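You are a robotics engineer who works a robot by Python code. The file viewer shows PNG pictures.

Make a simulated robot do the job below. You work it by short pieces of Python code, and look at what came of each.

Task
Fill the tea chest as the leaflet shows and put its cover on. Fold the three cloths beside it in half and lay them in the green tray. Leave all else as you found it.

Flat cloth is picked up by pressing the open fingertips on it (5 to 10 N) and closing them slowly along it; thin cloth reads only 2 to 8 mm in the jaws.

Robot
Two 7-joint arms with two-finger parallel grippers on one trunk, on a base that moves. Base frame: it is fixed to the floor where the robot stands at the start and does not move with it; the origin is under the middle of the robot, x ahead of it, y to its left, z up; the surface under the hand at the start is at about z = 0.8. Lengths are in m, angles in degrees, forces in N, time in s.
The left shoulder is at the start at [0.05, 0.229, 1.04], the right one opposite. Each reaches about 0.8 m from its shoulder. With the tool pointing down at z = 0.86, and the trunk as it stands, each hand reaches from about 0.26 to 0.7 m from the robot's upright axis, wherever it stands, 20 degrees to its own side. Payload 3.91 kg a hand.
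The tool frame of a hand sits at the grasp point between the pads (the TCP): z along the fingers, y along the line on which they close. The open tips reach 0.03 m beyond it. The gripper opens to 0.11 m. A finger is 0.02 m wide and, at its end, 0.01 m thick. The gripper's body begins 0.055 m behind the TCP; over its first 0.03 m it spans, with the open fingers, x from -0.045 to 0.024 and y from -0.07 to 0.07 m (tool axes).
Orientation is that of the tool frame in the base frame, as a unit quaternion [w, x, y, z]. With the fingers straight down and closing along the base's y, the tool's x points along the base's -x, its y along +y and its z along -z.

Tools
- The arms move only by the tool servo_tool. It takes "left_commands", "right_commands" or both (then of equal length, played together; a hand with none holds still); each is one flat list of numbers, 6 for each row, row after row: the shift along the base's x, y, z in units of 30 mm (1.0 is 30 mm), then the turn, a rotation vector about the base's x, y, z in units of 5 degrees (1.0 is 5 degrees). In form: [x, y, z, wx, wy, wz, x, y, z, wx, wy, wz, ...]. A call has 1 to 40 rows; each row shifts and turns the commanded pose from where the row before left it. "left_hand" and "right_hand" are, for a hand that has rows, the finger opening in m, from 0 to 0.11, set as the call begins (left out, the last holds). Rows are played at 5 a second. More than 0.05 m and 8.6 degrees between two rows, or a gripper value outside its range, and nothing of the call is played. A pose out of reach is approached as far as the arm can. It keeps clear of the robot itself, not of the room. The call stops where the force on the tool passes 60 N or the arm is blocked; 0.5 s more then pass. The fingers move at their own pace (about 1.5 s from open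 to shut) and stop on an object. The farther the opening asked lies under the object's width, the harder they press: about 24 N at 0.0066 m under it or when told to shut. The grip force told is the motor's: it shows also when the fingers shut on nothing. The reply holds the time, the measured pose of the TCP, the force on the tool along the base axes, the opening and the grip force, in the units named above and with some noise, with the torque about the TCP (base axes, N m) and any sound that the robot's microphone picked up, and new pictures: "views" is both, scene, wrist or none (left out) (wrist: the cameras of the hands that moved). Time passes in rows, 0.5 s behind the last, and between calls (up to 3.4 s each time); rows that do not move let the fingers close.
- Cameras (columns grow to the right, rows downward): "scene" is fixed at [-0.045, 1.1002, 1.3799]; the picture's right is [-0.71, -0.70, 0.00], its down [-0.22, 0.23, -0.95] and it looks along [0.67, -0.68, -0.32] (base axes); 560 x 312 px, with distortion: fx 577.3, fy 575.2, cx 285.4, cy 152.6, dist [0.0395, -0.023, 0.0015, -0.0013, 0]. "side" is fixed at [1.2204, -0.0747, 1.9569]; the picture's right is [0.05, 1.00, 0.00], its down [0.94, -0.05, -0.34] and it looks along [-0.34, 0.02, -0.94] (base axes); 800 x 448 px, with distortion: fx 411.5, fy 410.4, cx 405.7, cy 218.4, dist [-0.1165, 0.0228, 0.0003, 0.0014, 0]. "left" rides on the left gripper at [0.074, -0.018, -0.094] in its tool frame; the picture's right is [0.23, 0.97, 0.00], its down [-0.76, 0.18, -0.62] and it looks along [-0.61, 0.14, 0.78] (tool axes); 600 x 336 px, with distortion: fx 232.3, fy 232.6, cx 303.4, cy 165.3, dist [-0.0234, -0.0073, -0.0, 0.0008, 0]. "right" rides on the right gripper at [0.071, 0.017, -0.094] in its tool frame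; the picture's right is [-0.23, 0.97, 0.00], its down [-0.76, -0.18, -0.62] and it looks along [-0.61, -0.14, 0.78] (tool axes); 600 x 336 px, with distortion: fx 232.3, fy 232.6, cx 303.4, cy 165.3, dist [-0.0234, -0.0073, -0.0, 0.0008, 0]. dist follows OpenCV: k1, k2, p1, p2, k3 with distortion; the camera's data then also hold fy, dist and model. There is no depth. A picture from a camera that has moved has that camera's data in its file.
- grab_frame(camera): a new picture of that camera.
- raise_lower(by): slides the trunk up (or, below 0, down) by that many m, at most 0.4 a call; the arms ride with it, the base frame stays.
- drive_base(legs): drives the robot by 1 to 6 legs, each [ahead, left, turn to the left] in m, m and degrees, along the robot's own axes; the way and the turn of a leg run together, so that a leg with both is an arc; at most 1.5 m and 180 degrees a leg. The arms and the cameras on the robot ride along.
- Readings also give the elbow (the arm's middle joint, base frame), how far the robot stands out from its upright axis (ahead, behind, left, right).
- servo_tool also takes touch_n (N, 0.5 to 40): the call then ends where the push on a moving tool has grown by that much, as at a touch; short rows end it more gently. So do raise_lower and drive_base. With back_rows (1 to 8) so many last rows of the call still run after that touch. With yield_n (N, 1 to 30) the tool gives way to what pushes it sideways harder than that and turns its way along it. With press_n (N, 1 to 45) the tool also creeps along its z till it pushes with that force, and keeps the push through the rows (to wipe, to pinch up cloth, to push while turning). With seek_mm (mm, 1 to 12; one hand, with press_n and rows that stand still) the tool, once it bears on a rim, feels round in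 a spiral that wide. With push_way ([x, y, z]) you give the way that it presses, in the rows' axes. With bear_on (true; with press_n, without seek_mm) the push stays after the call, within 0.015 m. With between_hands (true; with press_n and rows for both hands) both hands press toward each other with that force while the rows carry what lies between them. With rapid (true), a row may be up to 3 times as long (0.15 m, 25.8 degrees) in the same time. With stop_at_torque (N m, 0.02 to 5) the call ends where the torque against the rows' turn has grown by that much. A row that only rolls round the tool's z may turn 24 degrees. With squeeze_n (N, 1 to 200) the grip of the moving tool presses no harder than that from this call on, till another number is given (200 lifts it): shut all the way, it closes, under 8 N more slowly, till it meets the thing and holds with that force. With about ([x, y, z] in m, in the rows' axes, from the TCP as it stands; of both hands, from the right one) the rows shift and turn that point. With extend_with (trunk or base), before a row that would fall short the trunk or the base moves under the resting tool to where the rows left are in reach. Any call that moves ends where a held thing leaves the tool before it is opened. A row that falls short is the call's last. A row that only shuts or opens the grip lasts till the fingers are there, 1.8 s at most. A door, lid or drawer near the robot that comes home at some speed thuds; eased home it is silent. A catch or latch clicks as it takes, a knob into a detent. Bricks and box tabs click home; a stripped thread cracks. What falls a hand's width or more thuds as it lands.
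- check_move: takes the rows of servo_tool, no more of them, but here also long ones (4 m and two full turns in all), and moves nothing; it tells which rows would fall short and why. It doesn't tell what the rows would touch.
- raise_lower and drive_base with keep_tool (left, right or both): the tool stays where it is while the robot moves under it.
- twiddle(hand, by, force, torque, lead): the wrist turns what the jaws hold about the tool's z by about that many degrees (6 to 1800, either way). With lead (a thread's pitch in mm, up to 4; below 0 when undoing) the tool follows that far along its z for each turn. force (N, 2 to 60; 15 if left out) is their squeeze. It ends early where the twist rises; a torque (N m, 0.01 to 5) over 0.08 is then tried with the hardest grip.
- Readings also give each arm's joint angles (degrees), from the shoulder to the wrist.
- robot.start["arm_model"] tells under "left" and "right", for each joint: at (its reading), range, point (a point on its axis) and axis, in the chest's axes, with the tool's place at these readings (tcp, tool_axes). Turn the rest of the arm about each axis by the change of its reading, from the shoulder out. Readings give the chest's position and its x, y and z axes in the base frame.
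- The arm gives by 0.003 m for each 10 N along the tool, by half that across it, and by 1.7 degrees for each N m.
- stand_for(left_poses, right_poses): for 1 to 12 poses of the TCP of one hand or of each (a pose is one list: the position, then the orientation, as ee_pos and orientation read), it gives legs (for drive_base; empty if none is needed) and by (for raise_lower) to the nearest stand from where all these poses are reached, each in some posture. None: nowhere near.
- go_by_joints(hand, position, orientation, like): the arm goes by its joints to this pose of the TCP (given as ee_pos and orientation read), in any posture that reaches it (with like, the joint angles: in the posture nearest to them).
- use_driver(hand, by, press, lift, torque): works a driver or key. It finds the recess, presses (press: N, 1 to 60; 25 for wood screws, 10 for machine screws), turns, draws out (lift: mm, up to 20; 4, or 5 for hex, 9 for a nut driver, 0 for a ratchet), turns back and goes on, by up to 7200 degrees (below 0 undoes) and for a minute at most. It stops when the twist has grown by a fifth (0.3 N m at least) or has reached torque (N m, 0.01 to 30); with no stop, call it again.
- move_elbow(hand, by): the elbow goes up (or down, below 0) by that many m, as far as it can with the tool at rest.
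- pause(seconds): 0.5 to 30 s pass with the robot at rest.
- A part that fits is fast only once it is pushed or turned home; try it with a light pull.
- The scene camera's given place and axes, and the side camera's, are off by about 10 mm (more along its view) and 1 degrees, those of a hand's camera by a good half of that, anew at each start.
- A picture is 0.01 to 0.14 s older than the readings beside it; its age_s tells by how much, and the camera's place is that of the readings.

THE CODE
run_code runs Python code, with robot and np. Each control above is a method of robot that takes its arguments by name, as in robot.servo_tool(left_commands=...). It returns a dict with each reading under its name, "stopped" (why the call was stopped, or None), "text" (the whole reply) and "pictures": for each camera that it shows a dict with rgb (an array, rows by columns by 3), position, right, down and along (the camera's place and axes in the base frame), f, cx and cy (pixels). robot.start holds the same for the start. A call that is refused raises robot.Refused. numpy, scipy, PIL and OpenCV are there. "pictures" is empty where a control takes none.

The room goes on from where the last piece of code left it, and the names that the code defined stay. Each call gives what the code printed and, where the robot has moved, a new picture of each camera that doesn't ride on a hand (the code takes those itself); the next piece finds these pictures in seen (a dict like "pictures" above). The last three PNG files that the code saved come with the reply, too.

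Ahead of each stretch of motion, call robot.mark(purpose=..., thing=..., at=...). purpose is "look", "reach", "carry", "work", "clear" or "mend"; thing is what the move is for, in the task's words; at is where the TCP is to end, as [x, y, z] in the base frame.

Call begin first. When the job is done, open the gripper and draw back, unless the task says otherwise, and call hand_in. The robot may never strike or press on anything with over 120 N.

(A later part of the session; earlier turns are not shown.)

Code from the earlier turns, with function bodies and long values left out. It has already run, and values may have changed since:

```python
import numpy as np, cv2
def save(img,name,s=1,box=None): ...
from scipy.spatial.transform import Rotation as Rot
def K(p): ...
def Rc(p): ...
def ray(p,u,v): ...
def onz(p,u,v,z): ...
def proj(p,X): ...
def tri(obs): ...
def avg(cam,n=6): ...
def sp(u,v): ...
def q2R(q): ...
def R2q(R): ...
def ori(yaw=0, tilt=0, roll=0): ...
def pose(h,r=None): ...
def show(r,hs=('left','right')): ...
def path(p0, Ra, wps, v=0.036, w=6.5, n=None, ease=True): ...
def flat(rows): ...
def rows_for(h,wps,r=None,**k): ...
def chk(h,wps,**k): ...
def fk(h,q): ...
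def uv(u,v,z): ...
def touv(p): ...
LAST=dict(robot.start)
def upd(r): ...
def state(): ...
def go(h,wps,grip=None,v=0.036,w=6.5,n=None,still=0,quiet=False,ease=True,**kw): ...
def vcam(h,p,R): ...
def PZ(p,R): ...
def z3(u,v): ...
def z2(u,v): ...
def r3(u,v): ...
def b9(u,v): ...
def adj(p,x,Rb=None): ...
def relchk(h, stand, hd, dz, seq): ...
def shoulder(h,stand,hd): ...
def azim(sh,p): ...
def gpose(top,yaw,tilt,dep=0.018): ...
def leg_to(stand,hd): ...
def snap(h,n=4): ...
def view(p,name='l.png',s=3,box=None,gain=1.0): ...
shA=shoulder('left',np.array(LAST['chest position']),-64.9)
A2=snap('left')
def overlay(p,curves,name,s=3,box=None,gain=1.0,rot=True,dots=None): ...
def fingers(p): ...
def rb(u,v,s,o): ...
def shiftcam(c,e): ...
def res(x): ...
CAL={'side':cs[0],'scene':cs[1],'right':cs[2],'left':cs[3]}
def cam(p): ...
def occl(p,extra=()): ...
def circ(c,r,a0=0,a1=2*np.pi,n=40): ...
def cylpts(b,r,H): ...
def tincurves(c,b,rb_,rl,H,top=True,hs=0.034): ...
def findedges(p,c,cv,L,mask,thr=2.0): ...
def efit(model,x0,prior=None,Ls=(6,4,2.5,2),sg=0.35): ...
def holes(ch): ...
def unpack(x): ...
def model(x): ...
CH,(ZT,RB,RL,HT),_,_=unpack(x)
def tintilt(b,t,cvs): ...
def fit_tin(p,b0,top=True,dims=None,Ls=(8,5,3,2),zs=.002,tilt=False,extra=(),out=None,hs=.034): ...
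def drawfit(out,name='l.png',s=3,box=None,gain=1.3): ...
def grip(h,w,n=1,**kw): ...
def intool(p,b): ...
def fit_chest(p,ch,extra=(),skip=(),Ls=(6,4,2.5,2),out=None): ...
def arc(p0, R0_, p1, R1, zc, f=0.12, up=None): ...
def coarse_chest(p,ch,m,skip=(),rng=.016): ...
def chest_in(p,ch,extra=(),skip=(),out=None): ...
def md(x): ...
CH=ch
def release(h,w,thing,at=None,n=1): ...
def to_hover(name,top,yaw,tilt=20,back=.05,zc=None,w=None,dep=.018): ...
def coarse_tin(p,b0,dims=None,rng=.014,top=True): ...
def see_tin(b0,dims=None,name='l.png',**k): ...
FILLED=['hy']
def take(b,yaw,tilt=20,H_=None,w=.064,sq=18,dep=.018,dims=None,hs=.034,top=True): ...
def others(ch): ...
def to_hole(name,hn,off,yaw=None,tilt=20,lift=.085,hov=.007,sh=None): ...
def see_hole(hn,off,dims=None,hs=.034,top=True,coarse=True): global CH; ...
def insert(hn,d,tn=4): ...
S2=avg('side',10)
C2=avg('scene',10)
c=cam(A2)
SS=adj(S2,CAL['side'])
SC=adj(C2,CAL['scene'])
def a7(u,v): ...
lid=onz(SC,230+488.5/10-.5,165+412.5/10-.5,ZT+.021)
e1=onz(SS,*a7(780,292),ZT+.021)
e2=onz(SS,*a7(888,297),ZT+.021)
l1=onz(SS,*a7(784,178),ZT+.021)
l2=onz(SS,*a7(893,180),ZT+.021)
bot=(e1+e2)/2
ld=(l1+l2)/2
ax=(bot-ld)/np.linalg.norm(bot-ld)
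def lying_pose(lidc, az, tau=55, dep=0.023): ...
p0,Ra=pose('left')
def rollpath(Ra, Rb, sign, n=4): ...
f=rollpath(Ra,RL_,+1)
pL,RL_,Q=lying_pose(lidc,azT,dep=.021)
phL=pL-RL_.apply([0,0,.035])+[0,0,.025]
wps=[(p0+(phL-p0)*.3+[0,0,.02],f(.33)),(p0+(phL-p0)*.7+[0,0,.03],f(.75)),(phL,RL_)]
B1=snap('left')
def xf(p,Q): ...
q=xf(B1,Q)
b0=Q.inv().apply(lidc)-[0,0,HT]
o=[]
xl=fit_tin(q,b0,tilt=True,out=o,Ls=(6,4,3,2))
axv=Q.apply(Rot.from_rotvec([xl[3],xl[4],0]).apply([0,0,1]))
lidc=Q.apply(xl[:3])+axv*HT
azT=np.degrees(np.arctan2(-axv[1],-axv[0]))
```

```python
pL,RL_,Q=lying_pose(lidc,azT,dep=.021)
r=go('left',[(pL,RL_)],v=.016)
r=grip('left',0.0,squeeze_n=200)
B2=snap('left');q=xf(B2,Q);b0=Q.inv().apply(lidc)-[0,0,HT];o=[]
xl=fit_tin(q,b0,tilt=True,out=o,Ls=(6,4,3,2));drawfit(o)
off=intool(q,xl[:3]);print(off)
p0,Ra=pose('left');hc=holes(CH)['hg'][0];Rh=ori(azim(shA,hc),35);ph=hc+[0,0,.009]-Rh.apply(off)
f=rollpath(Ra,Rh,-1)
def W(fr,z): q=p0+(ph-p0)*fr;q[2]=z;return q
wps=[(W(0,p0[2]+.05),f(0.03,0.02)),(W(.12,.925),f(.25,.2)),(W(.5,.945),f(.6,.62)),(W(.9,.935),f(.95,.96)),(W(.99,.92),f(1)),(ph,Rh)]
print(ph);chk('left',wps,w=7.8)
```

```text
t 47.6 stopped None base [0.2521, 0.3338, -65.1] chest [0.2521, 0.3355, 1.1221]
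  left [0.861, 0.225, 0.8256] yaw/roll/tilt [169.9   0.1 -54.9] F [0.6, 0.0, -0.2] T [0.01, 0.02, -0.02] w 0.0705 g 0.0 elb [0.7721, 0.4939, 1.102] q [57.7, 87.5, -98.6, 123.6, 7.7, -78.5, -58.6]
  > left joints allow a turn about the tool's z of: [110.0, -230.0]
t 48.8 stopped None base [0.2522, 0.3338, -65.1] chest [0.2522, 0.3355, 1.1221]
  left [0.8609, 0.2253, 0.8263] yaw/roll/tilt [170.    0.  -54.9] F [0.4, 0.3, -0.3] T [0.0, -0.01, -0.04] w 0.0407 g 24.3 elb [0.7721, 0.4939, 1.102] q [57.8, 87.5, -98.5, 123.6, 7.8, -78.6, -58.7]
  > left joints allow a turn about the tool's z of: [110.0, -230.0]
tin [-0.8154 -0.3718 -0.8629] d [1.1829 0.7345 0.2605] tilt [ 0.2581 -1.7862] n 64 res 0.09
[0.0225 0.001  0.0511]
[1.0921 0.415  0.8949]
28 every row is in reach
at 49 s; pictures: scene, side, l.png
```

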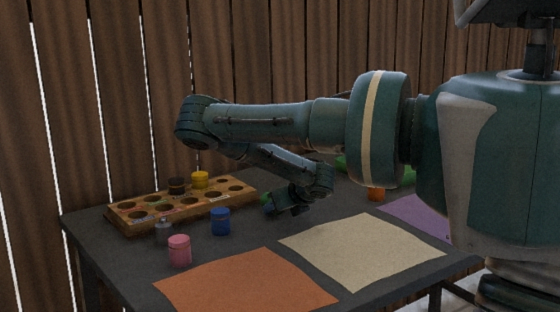

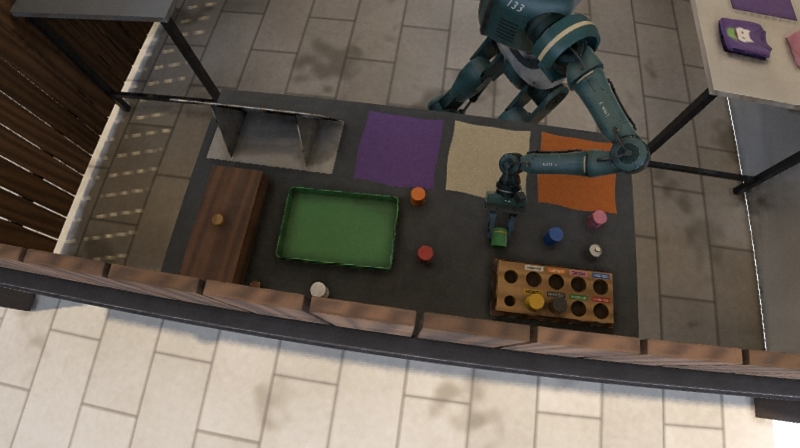

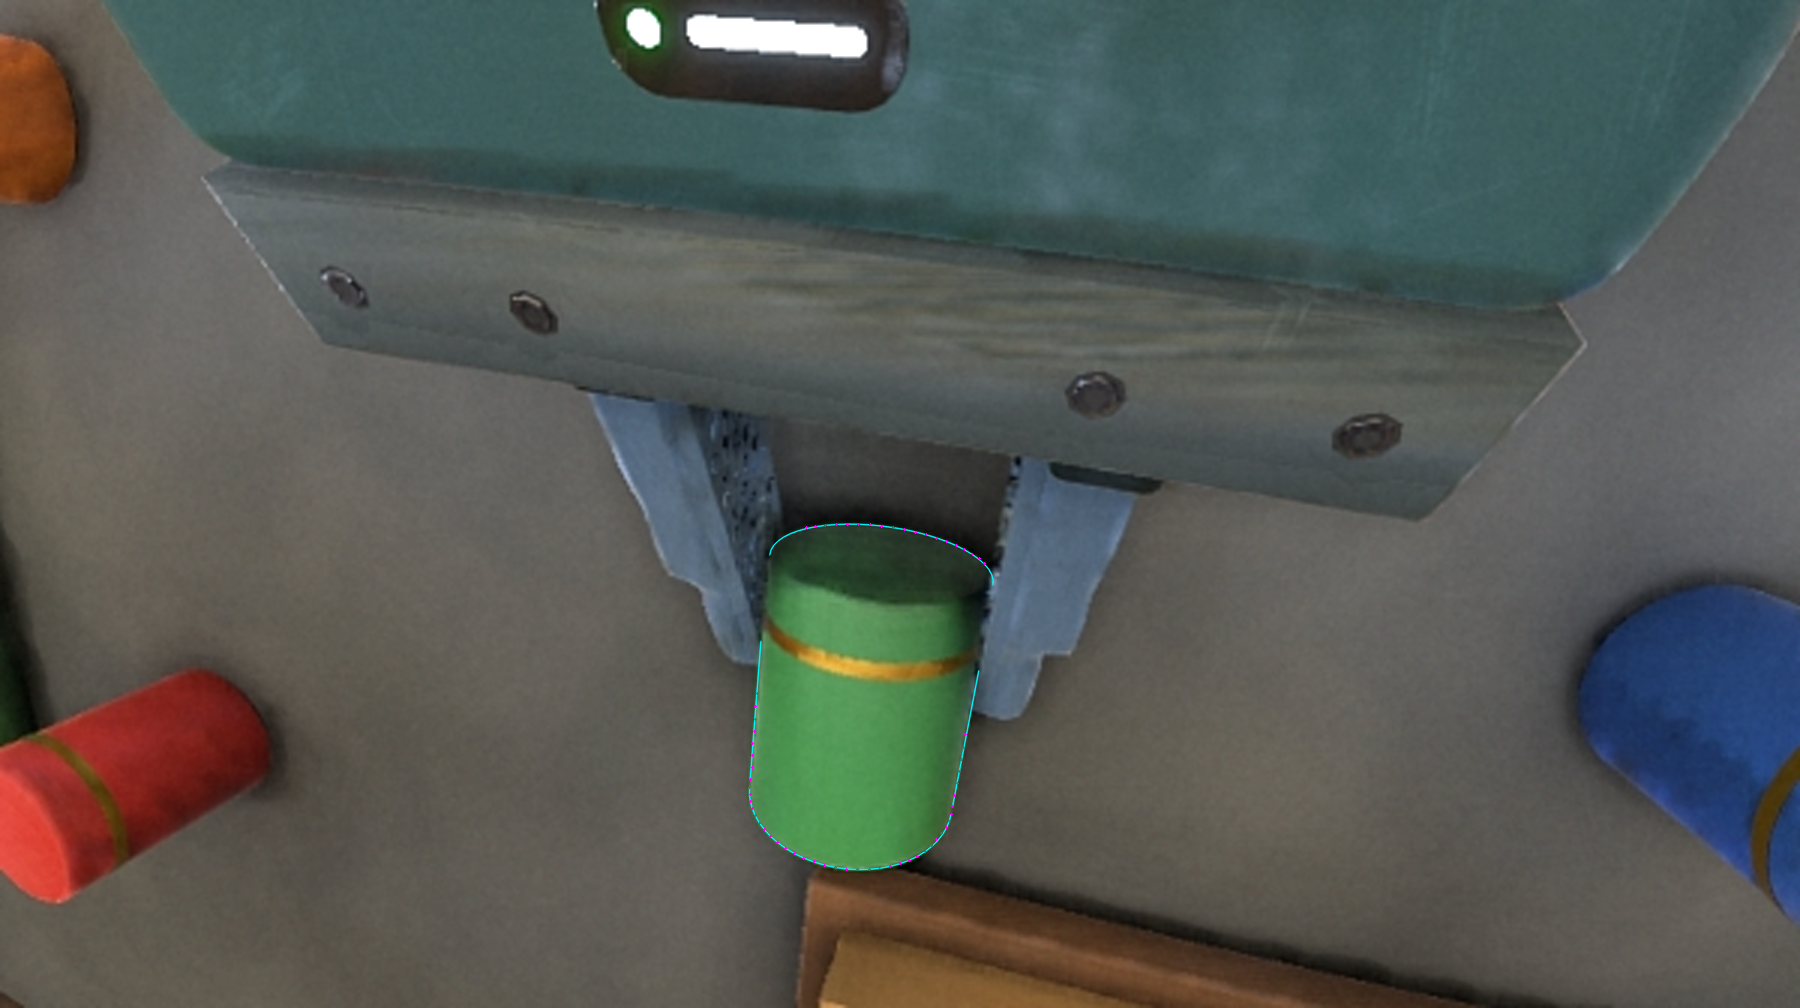

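```python
robot.mark(purpose='carry',thing='green tea tin',at=(ph-[0,0,.0275]).tolist())
r=go('left',wps,w=7.8)
if not r['stopped']: d=see_hole('hg',off)
```

```text
t 50.2 stopped stopped in row 5 (left hand): the held thing left the tool; the commanded pose is now the measured one base [0.2522, 0.3338, -65.1] chest [0.2522, 0.3355, 1.1221]
  left [0.8733, 0.2355, 0.9114] yaw/roll/tilt [-174.4   16.8  -49.9] F [0.3, 0.3, -0.3] T [0.0, -0.02, -0.05] w 0.0008 g 0.1 elb [0.7519, 0.538, 1.132] q [65.5, 98.0, -88.5, 130.4, 24.2, -79.2, -52.2]
  > left joints allow a turn about the tool's z of: [120.0, -230.0]
  > stopped in row 5 (left hand): the held thing left the tool; the commanded pose is now the measured one
at 50 s; pictures: scene, side
```

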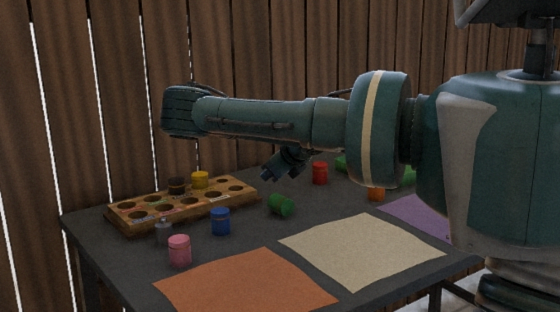

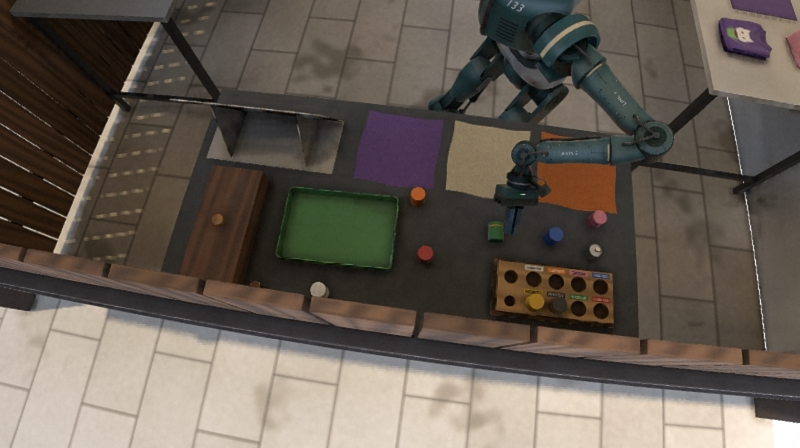

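```python
B3=snap('left',6);view(B3,gain=1.2)
S2=avg('side',10);C2=avg('scene',10)
save(np.clip(S2['rgb'][195:275,455:545]*1.8,0,255).astype(np.uint8),'a.png',9)
save(np.clip(C2['rgb']*1.8,0,255).astype(np.uint8),'s.png',10,(230,145,340,235))
print(LAST['text'])
```

```text
clock: 50.2
left_ee_pos: [0.8733, 0.2355, 0.9114]
left_orientation: [0.112, 0.893, 0.105, 0.423]
left_force: [0.3, 0.3, -0.3]
left_wrist_torque: [0.0, -0.02, -0.05]
left_width: 0.0008
left_finger_force: 0.1
left_joint angles: [65.5, 98.0, -88.5, 130.4, 24.2, -79.2, -52.2]
left_elbow: [0.7519, 0.538, 1.132]
right_ee_pos: [0.0336, -0.17, 1.1403]
right_orientation: [0.254, 0.567, 0.761, -0.188]
right_force: [0.1, -0.3, 0.2]
right_wrist_torque: [0.05, 0.01, 0.0]
right_width: 0.11
right_finger_force: 0.0
right_joint angles: [116.5, 93.7, -77.0, 126.1, -92.0, 94.7, -141.0]
right_elbow: [-0.2159, 0.064, 1.1259]
left joints allow a turn about the tool's z of: [120.0, -230.0]
trunk travel left (down, up): [-0.342, 0.161]
robot x, y, heading: [0.2522, 0.3338, -65.1]
stands out: [0.4, 0.3, 0.6, 0.6]
chest position: [0.2522, 0.3355, 1.1221]
chest axes: [[0.4239, -0.9057, 0.0001], [0.9057, 0.4239, 0.0], [0.0, 0.0001, 1.0]]
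stopped in row 5 (left hand): the held thing left the tool; the commanded pose is now the measured one
at 50 s; pictures: l.png, a.png, s.png
```

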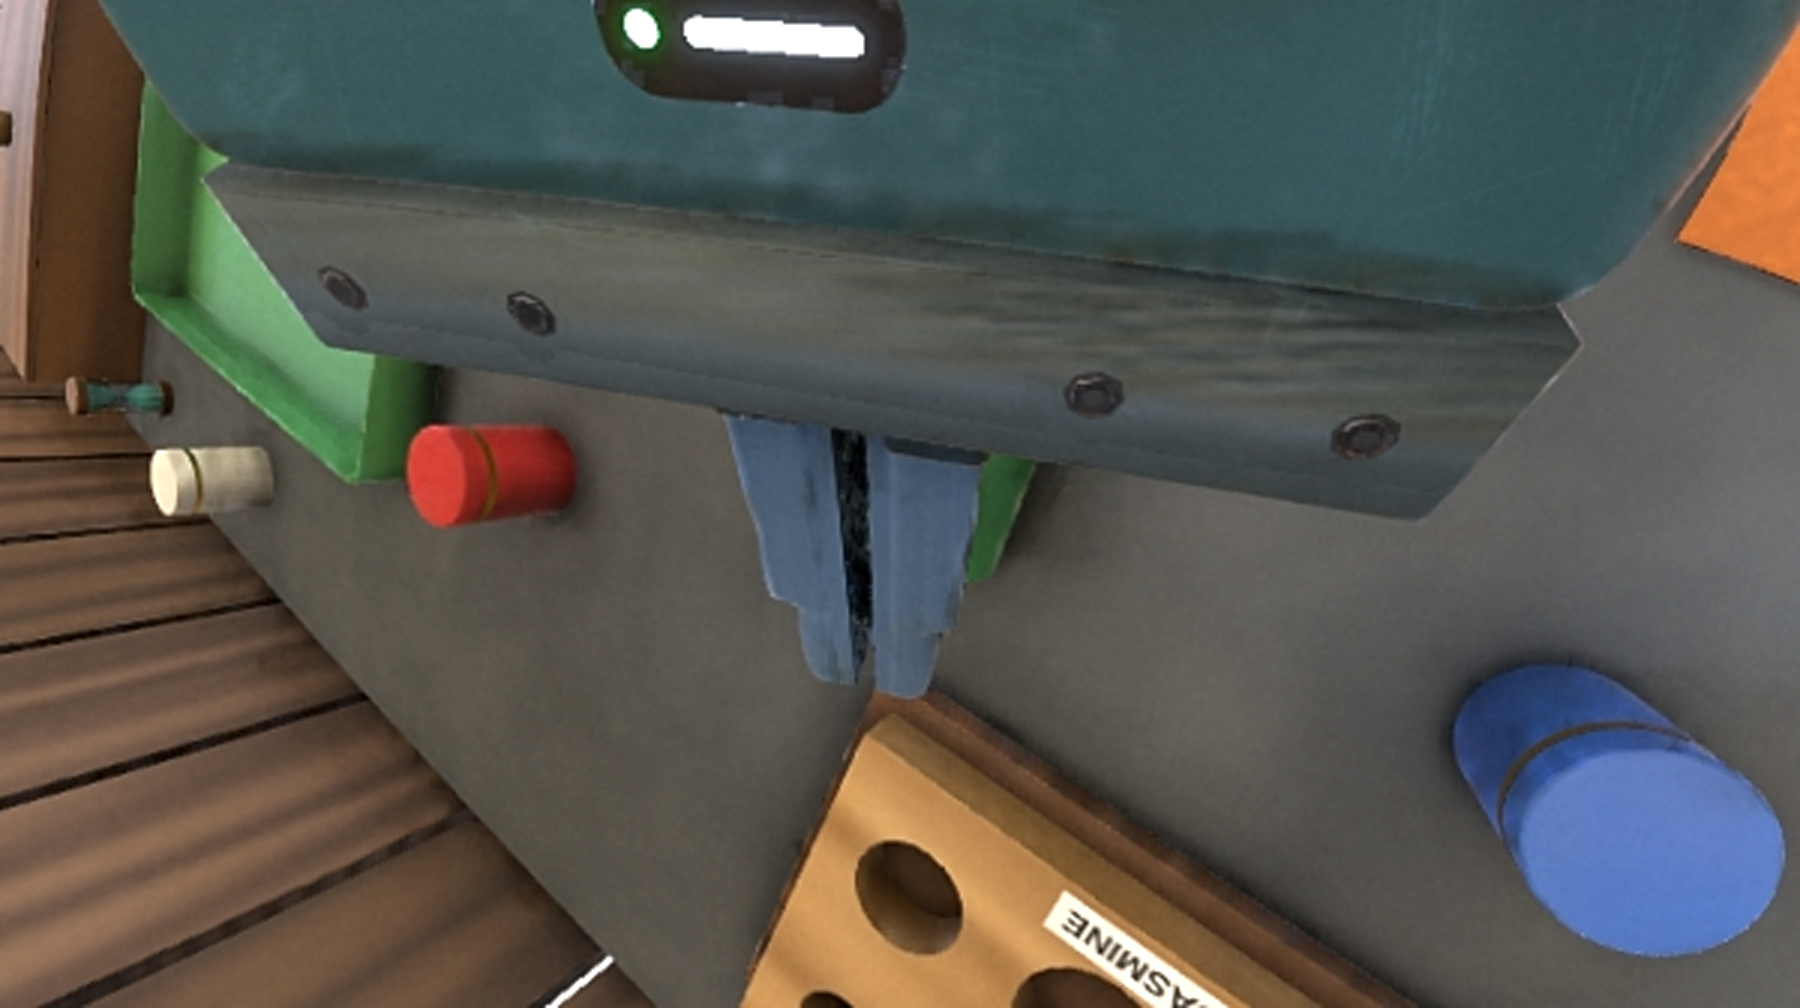

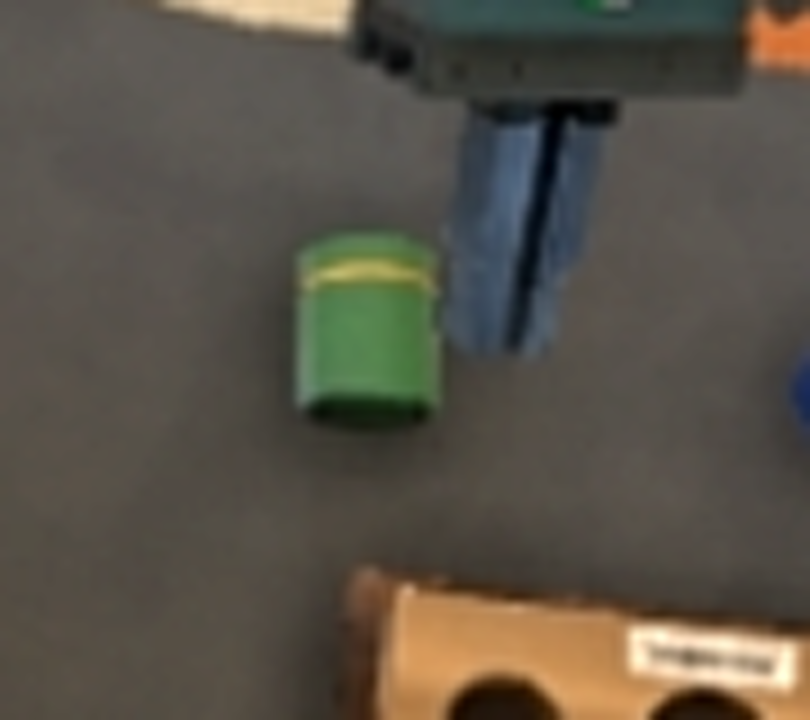

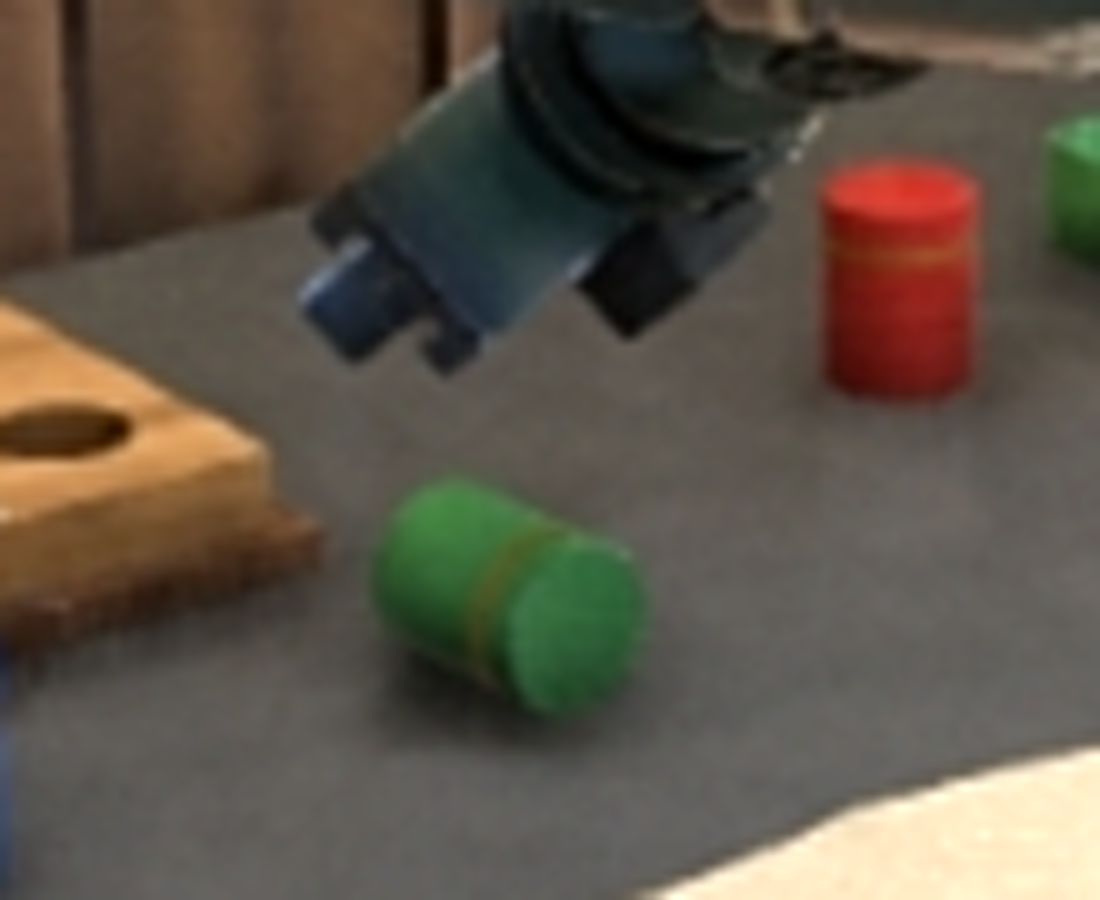

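```python
SS=adj(S2,CAL['side']);SC=adj(C2,CAL['scene'])
def a9(u,v): return (455+(u+.5)/9-.5,195+(v+.5)/9-.5)
lid=onz(SC,230+577.5/10-.5,145+627.5/10-.5,ZT+.021)
e1=onz(SS,*a9(297,412),ZT+.021);e2=onz(SS,*a9(440,410),ZT+.021);l1=onz(SS,*a9(298,262),ZT+.021);l2=onz(SS,*a9(440,258),ZT+.021)
bot=(e1+e2)/2;ld=(l1+l2)/2;azT=np.degrees(np.arctan2(*(bot-ld)[1::-1]));print(lid,ld,azT)
lidc=lid+[0,.004,0]
pL,RL_,Q=lying_pose(lidc,azT,dep=.023);phL=pL-RL_.apply([0,0,.025])+[0,0,.025]
robot.mark(purpose='mend',thing='green tea tin',at=pL.tolist())
r=go('left',[(phL,RL_)],grip=.066,v=.02,w=5)
B1=snap('left');q=xf(B1,Q);b0=coarse_tin(q,Q.inv().apply(lidc)-[0,0,HT],rng=.008);o=[]
xl=fit_tin(q,b0,tilt=True,out=o,Ls=(6,4,3,2),zs=.005);drawfit(o)
axv=Q.apply(Rot.from_rotvec([xl[3],xl[4],0]).apply([0,0,1]));lidc=Q.apply(xl[:3])+axv*HT;azT=np.degrees(np.arctan2(-axv[1],-axv[0]));print(lidc,axv,azT)
```

```text
[0.8422 0.2121 0.8158] [0.8444 0.2101 0.8158] -6.600769079402303
t 51.8 stopped None base [0.2521, 0.3338, -65.1] chest [0.2522, 0.3355, 1.1221]
  left [0.8199, 0.2185, 0.8639] yaw/roll/tilt [173.3  -0.  -55. ] F [0.6, 0.4, -0.2] T [-0.01, 0.01, -0.07] w 0.0661 g 0.1 elb [0.7742, 0.487, 1.1] q [58.4, 86.1, -93.3, 132.8, 13.0, -92.2, -59.4]
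  > left joints allow a turn about the tool's z of: [110.0, -230.0]
tin [-0.8156 -0.311  -0.8654] d [ 3.1985  0.5321 -1.9033] tilt [ 0.0081 -1.4793] n 84 res 0.13
[0.8441 0.2154 0.8169] [-0.993   0.1151  0.0258] -6.6088859705983145
at 52 s; pictures: scene, side, l.png
```

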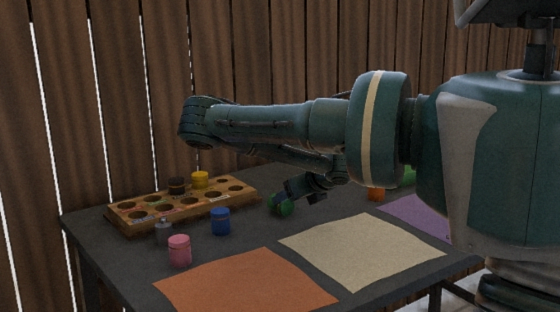

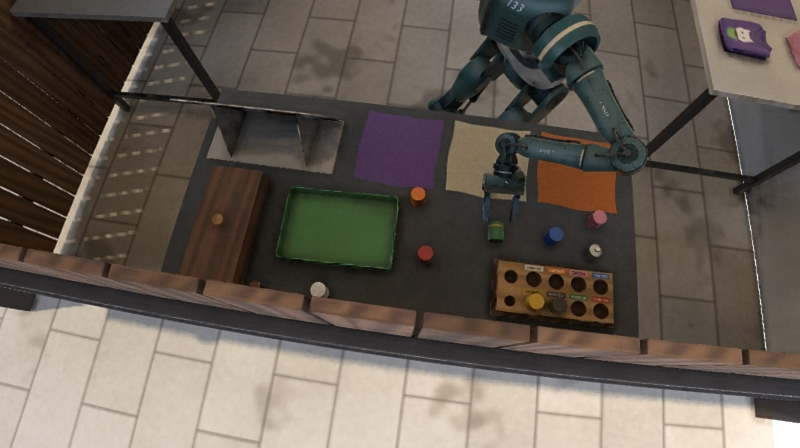

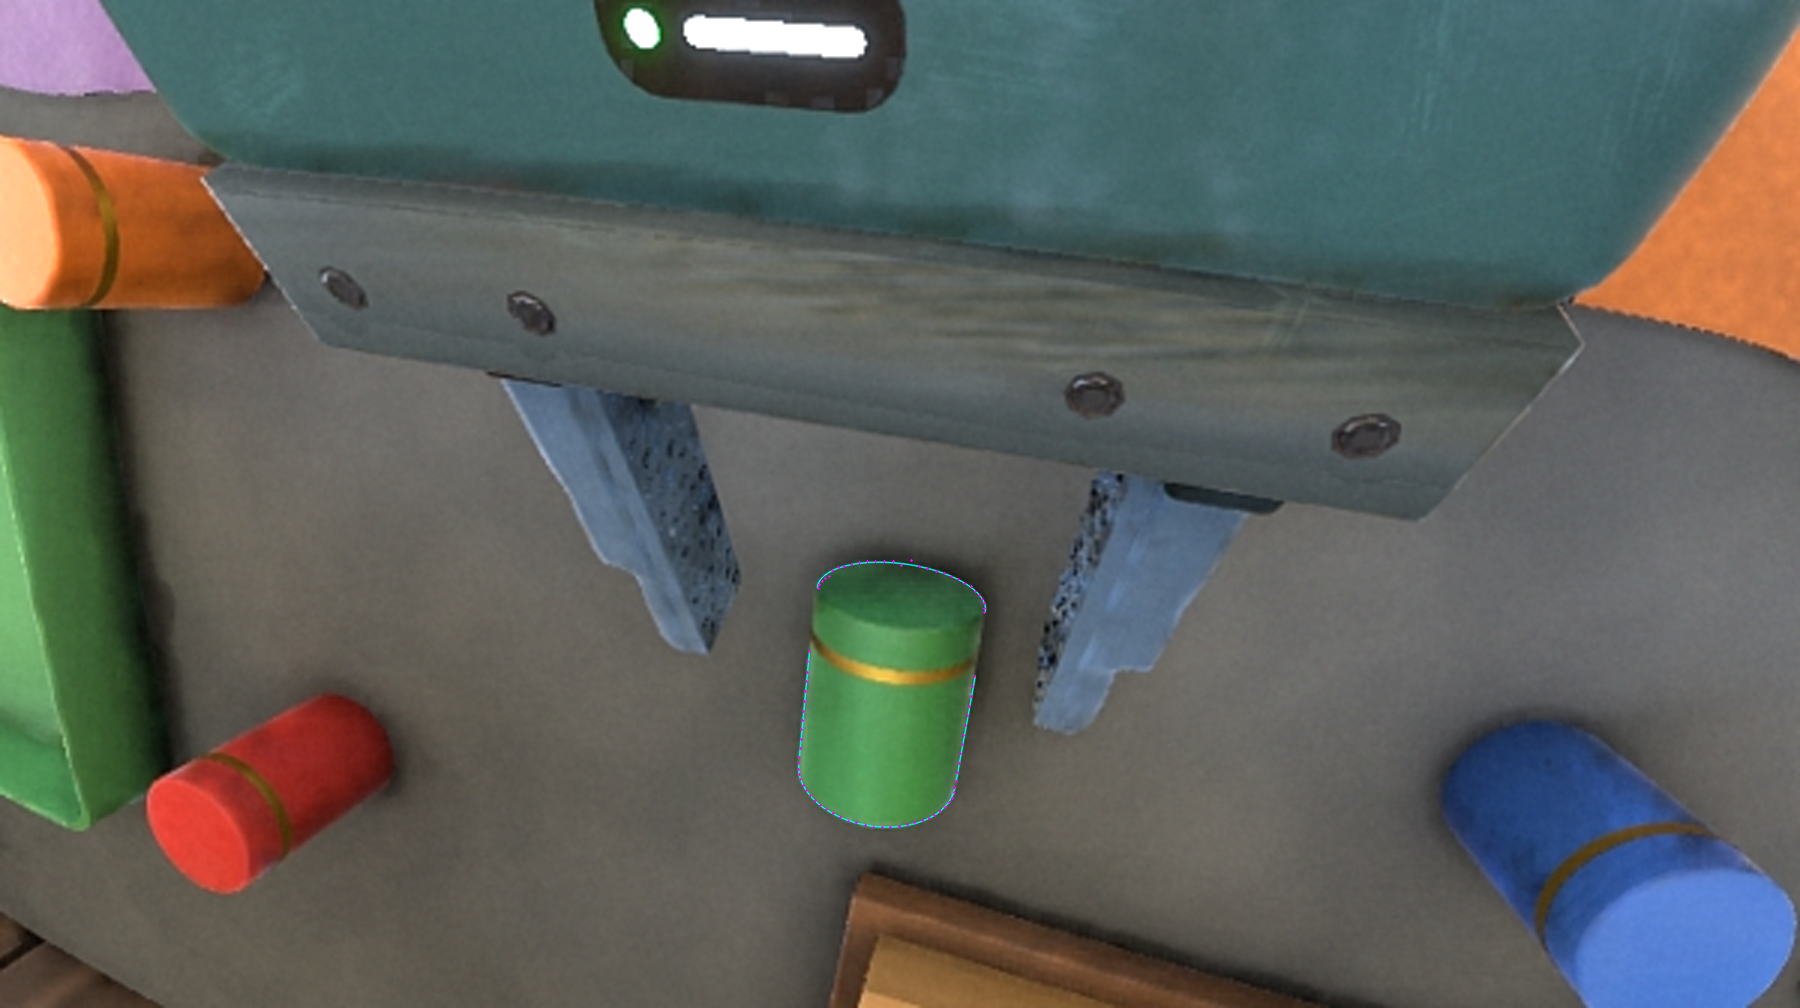

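```python
pL,RL_,Q=lying_pose(lidc,azT,dep=.0235)
r=go('left',[(pL,RL_)],v=.016,quiet=True)
r=grip('left',0.0,squeeze_n=200)
def lyfit(b0tool=None):
    B=snap('left');q=xf(B,B['R']*ori(0,35).inv());o=[]
    b0=q['tcp']+q['R'].apply(b0tool)
    xl=fit_tin(q,b0,tilt=True,out=o,Ls=(6,4,3,2),zs=.005);drawfit(o);off=intool(q,xl[:3]);print('off',off);return off
off=lyfit(np.array([0.0225,0.001,0.049]))
p0,_=pose('left')
robot.mark(purpose='carry',thing='green tea tin',at=(ph-[0,0,.0275]).tolist())
r=go('left',[(p0+[0,0,.022],None)],v=.008)
if not r['stopped']: off2=lyfit(off)
```

```text
t 54.3 stopped None base [0.2522, 0.3338, -65.1] chest [0.2521, 0.3355, 1.1221]
  left [0.8433, 0.2159, 0.8258] yaw/roll/tilt [173.3  -0.  -55.1] F [0.4, 0.1, -0.2] T [0.0, -0.01, -0.03] w 0.0409 g 24.5 elb [0.777, 0.4771, 1.089] q [55.1, 83.4, -95.0, 124.6, 9.8, -86.1, -56.8]
  > left joints allow a turn about the tool's z of: [110.0, -230.0]
tin [-0.8132 -0.3125 -0.8666] d [ 1.0225 -0.2644  0.6153] tilt [ 0.4636 -1.8566] n 64 res 0.13
off [0.0213 0.0007 0.0491]
t 55.8 stopped None base [0.2522, 0.3338, -65.1] chest [0.2522, 0.3355, 1.1221]
  left [0.8432, 0.2158, 0.8484] yaw/roll/tilt [173.3  -0.  -55. ] F [0.6, 0.3, -0.8] T [0.0, 0.0, -0.03] w 0.0409 g 23.8 elb [0.775, 0.486, 1.0979] q [56.8, 85.7, -92.9, 127.4, 12.2, -87.2, -59.6]
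  > left joints allow a turn about the tool's z of: [110.0, -230.0]
tin [-0.838  -0.3122 -0.8644] d [-0.0067  0.0299 -0.0918] tilt [ 0.4635 -1.7817] n 64 res 0.13
off [0.0214 0.0008 0.0492]
at 56 s; pictures: scene, side, l.png
```

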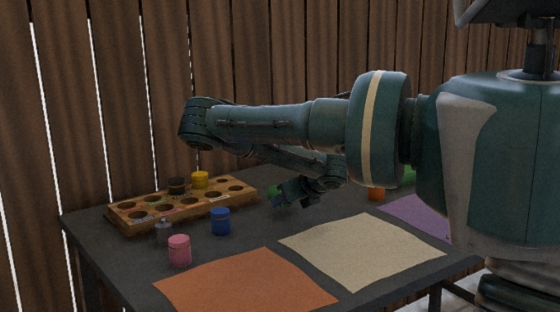

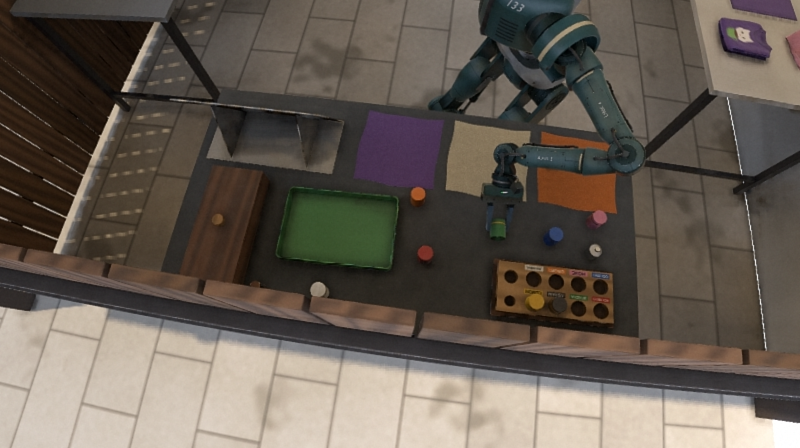

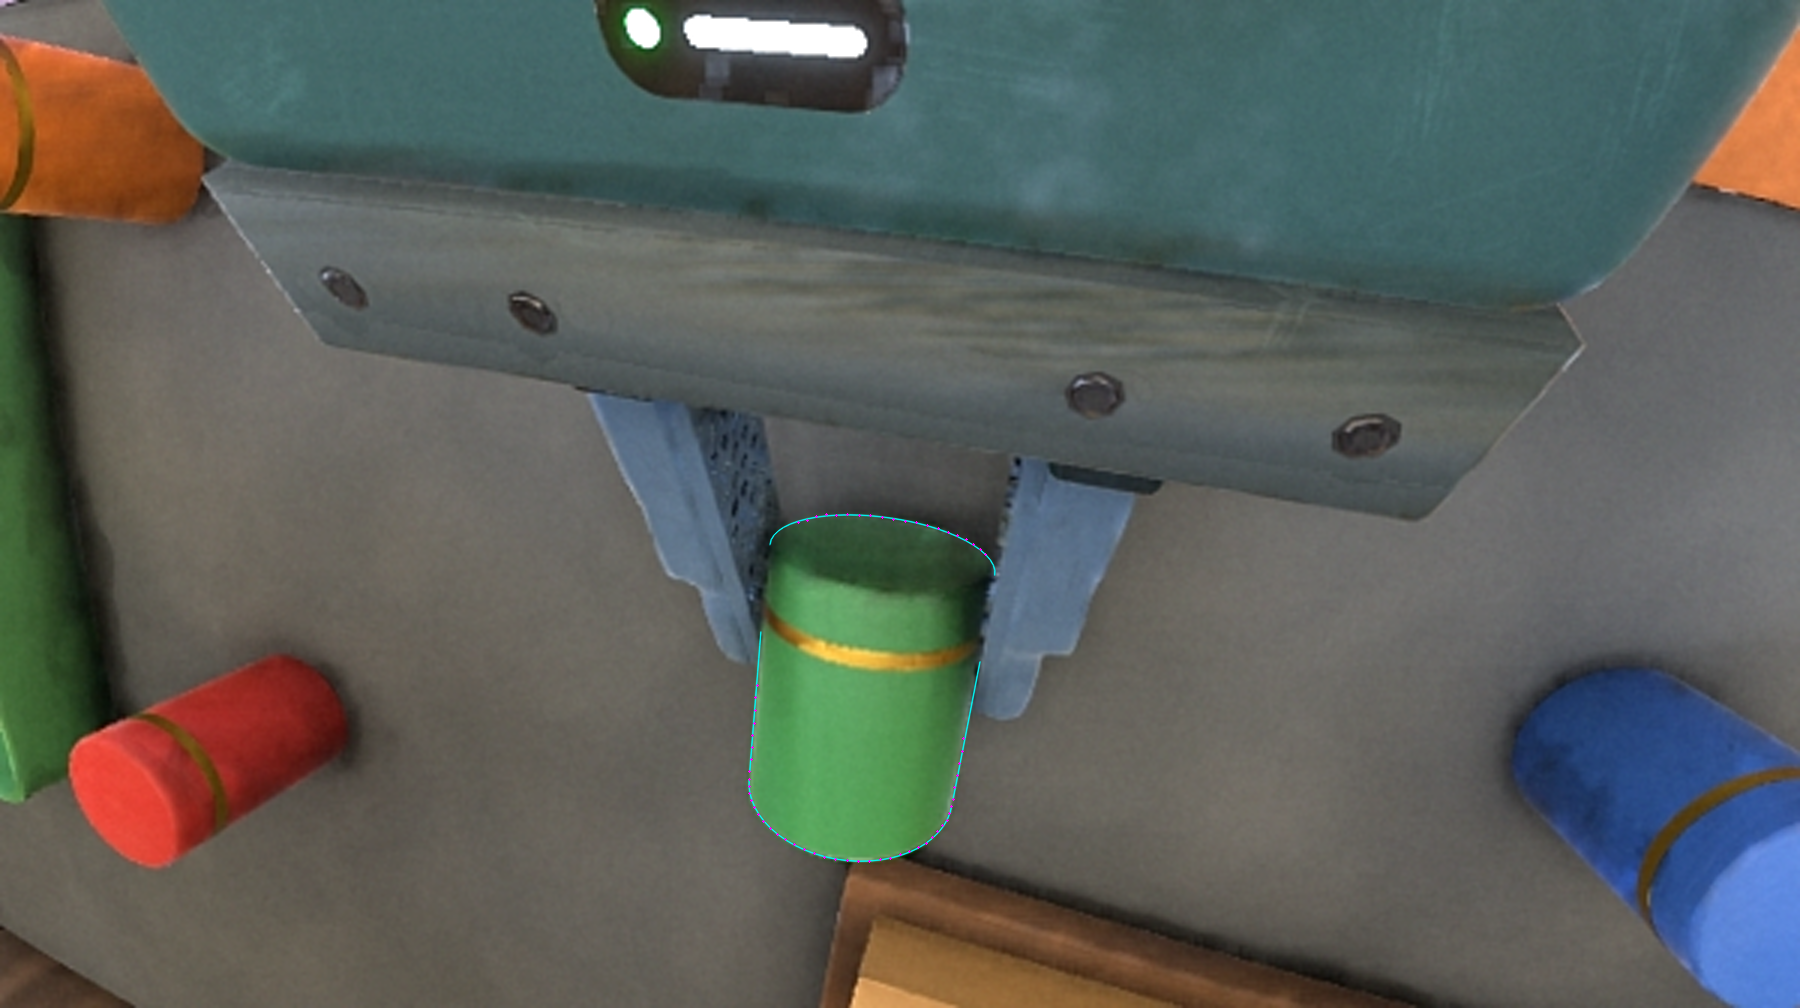

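```python
off=off2
p0,Ra=pose('left');hc=holes(CH)['hg'][0];Rh=ori(azim(shA,hc),35.7);ph=hc+[0,0,.010]-Rh.apply(off)
f=rollpath(Ra,Rh,-1)
def W(fr,z): q=p0+(ph-p0)*fr;q[2]=z;return q
wps=[(W(0,.885),f(0.1,0.12)),(W(.08,.905),f(.4,.45)),(W(.25,.925),f(.75,.85)),(W(.6,.935),f(.95,1)),(W(.9,.932),f(1)),(W(.99,.917),f(1)),(ph,Rh)]
r=go('left',wps,w=7.2,v=.026)
if not r['stopped']: d=see_hole('hg',off)
```

```text
t 63.2 stopped None base [0.2522, 0.3338, -65.1] chest [0.2522, 0.3355, 1.122]
  left [1.0918, 0.416, 0.8938] yaw/roll/tilt [ 2.5 -0.3 35.9] F [0.5, 0.3, -0.7] T [0.0, 0.03, -0.01] w 0.0409 g 23.9 elb [0.736, 0.5641, 1.133] q [76.7, 103.6, -95.4, 75.9, 68.3, -47.3, 53.9]
  > left joints allow a turn about the tool's z of: [230.0, -120.0]
tin [1.1027 0.4172 0.841 ] d [-0.6057  0.2225 -0.4964] tilt [ 0.1302 -2.8469] n 64 res 0.15
coarse [-2.  2.  4.]
chest d [ 2.2705  0.8963 -4.0122] yaw -9.39 tilt [ 0.9104 -0.221 ] n 104 res 0.21
code15:14: RuntimeWarning: invalid value encountered in cast
  else: cv2.polylines(im,[np.round(q*16).astype(np.int32)],False,(0,255,255),1,cv2.LINE_AA,4)
hole - tin [ 0.2701  2.4159 -8.7698] off [0.0221 0.001  0.0492]
at 63 s; pictures: scene, side, l.png
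```

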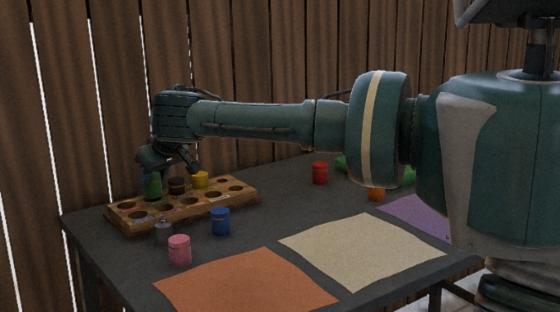

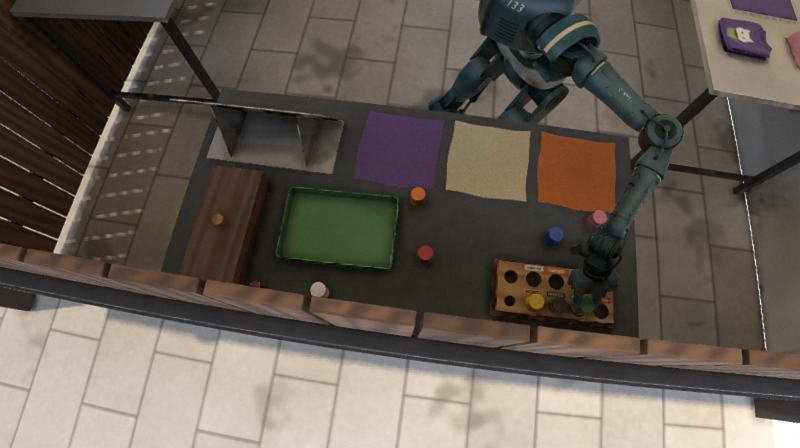

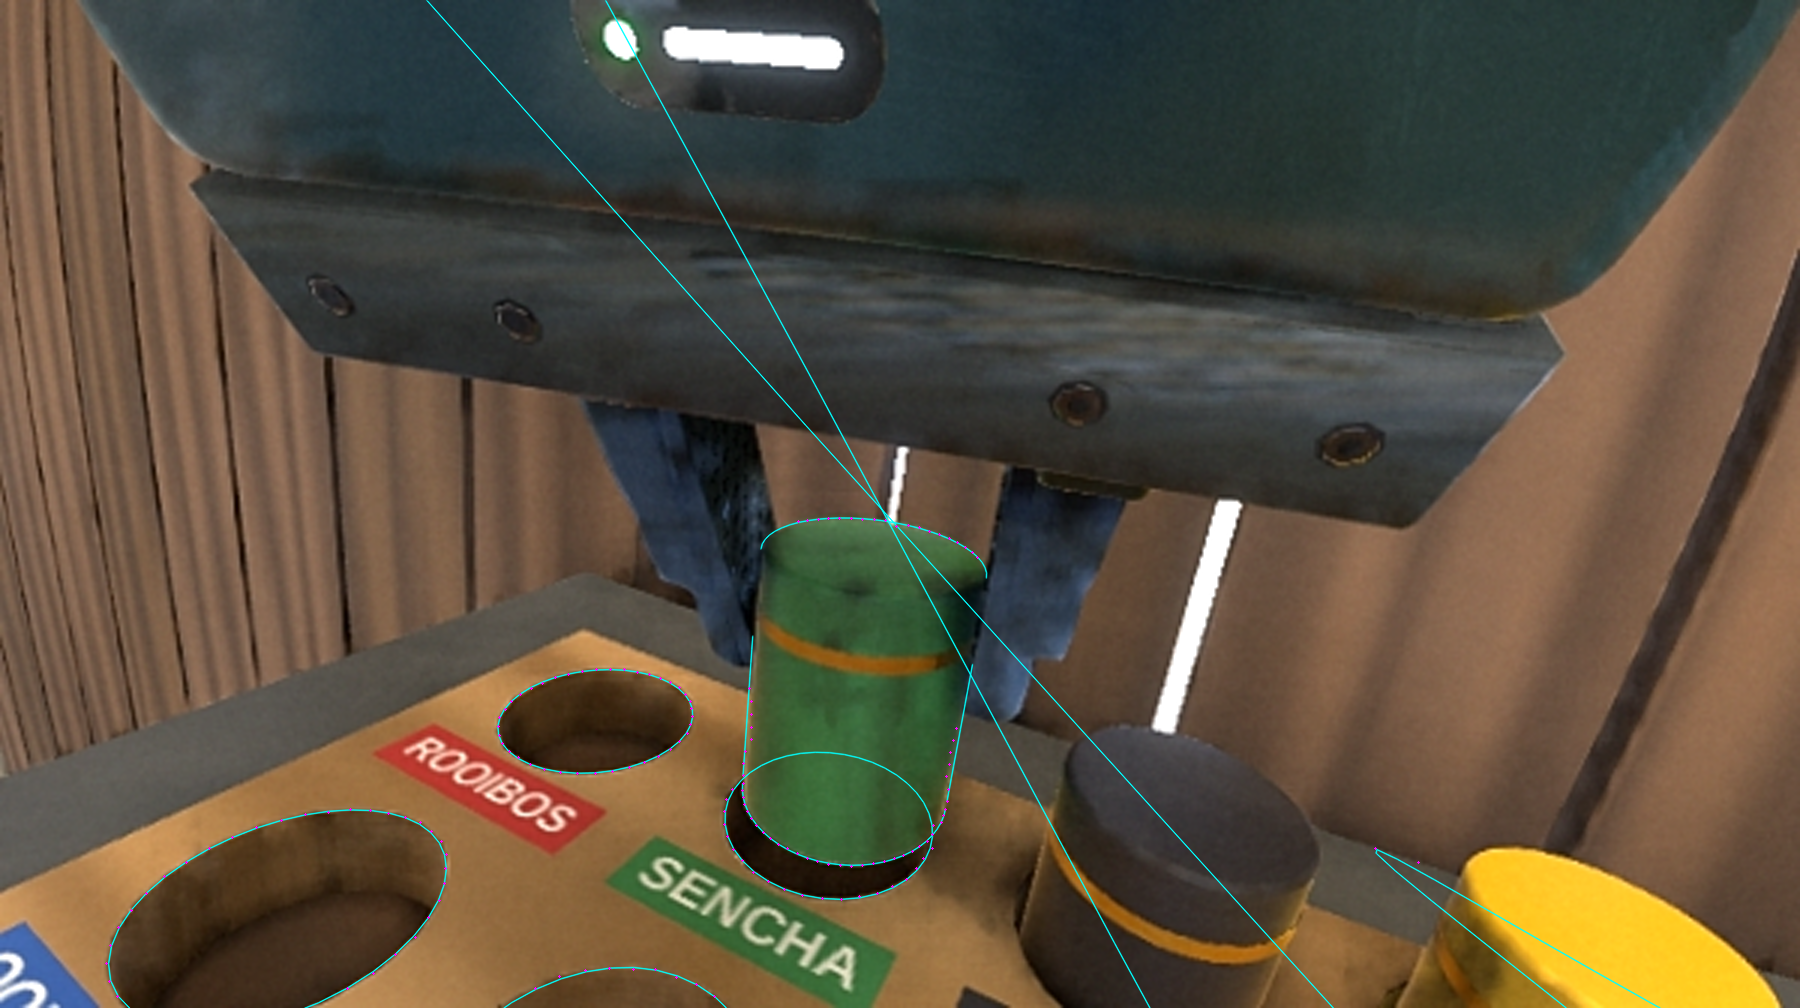

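```python
_proj0=proj
def proj(p,X):
    X=np.atleast_2d(np.array(X,float)); c=(X-p['position'])@Rc(p)
    z=np.maximum(c[:,2:],1e-3);n=c[:,:2]/z;r=np.linalg.norm(n,axis=1,keepdims=True);k=np.minimum(1,1.75/np.maximum(r,1e-9))
    q=cv2.projectPoints(np.c_[n*k,np.ones(len(n))],np.zeros(3),np.zeros(3),K(p),np.array(p['dist']))[0][:,0]
    return (q-[p['cx'],p['cy']])/np.maximum(k,.05)+[p['cx'],p['cy']]
def insert(hn,d,tn=4,rot=None,off=None,depth=.023):
    p0,Ra=pose('left');h=-d[2]
    dz=[.35*h,.65*h]+list(np.linspace(h+.001,h+depth,5))
    xy=np.array([.7,1,1,1,1,1,1])
    P_=np.array([[d[0]*a,d[1]*a,-z] for a,z in zip(xy,dz)]);Wv=np.zeros((7,3));sh=np.zeros(3)
    if rot is not None:
        o=Ra.apply(off);sh=o-Rot.from_rotvec(rot,degrees=True).apply(o);P_+=np.outer(xy,sh);Wv=np.outer(xy,rot)
    rows=np.c_[np.diff(np.vstack([[0,0,0],P_]),axis=0)/.03,np.diff(np.vstack([[0,0,0],Wv]),axis=0)/5]
    r=upd(robot.servo_tool(left_commands=flat(rows),touch_n=tn));show(r,('left',))
    e=pose('left')[0]-p0-d-sh;s=-e[2];print('sunk',s,'xy err',e[:2]*1000)
    if s>.016: FILLED.append(hn)
    return s
d=see_hole('hg',off,coarse=False)
s_=insert('hg',d,rot=np.array([.4,2.0,0]),off=off)
view(snap('left'))
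```

```text
tin [1.1026 0.4172 0.8409] d [-0.6226  0.2108 -0.5315] tilt [ 0.039  -2.7072] n 64 res 0.12
chest d [-0.1979  0.0375  0.1714] yaw -9.48 tilt [ 0.8209 -0.2596] n 101 res 0.18
hole - tin [ 0.1784  2.3984 -8.6242] off [0.0222 0.001  0.0492]
t 65.4 stopped stopped in row 7 (left hand): the force on the tool changed by as much as was asked; the commanded pose now lies on the row's line, as far along as the tool got base [0.2522, 0.3338, -65.1] chest [0.2521, 0.3355, 1.122]
  left [1.094, 0.4175, 0.867] yaw/roll/tilt [ 2.6  0.2 33.7] F [0.2, 0.2, 0.4] T [0.01, -0.01, -0.01] w 0.0409 g 23.8 elb [0.744, 0.5519, 1.129] q [74.8, 100.8, -98.4, 71.8, 72.1, -44.2, 52.5]
  > left joints allow a turn about the tool's z of: [220.0, -120.0]
  > stopped in row 7 (left hand): the force on the tool changed by as much as was asked; the commanded pose now lies on the row's line, as far along as the tool got
sunk 0.01853614624630604 xy err [ 0.1876 -0.5316]
at 65 s; pictures: scene, side, l.png
```

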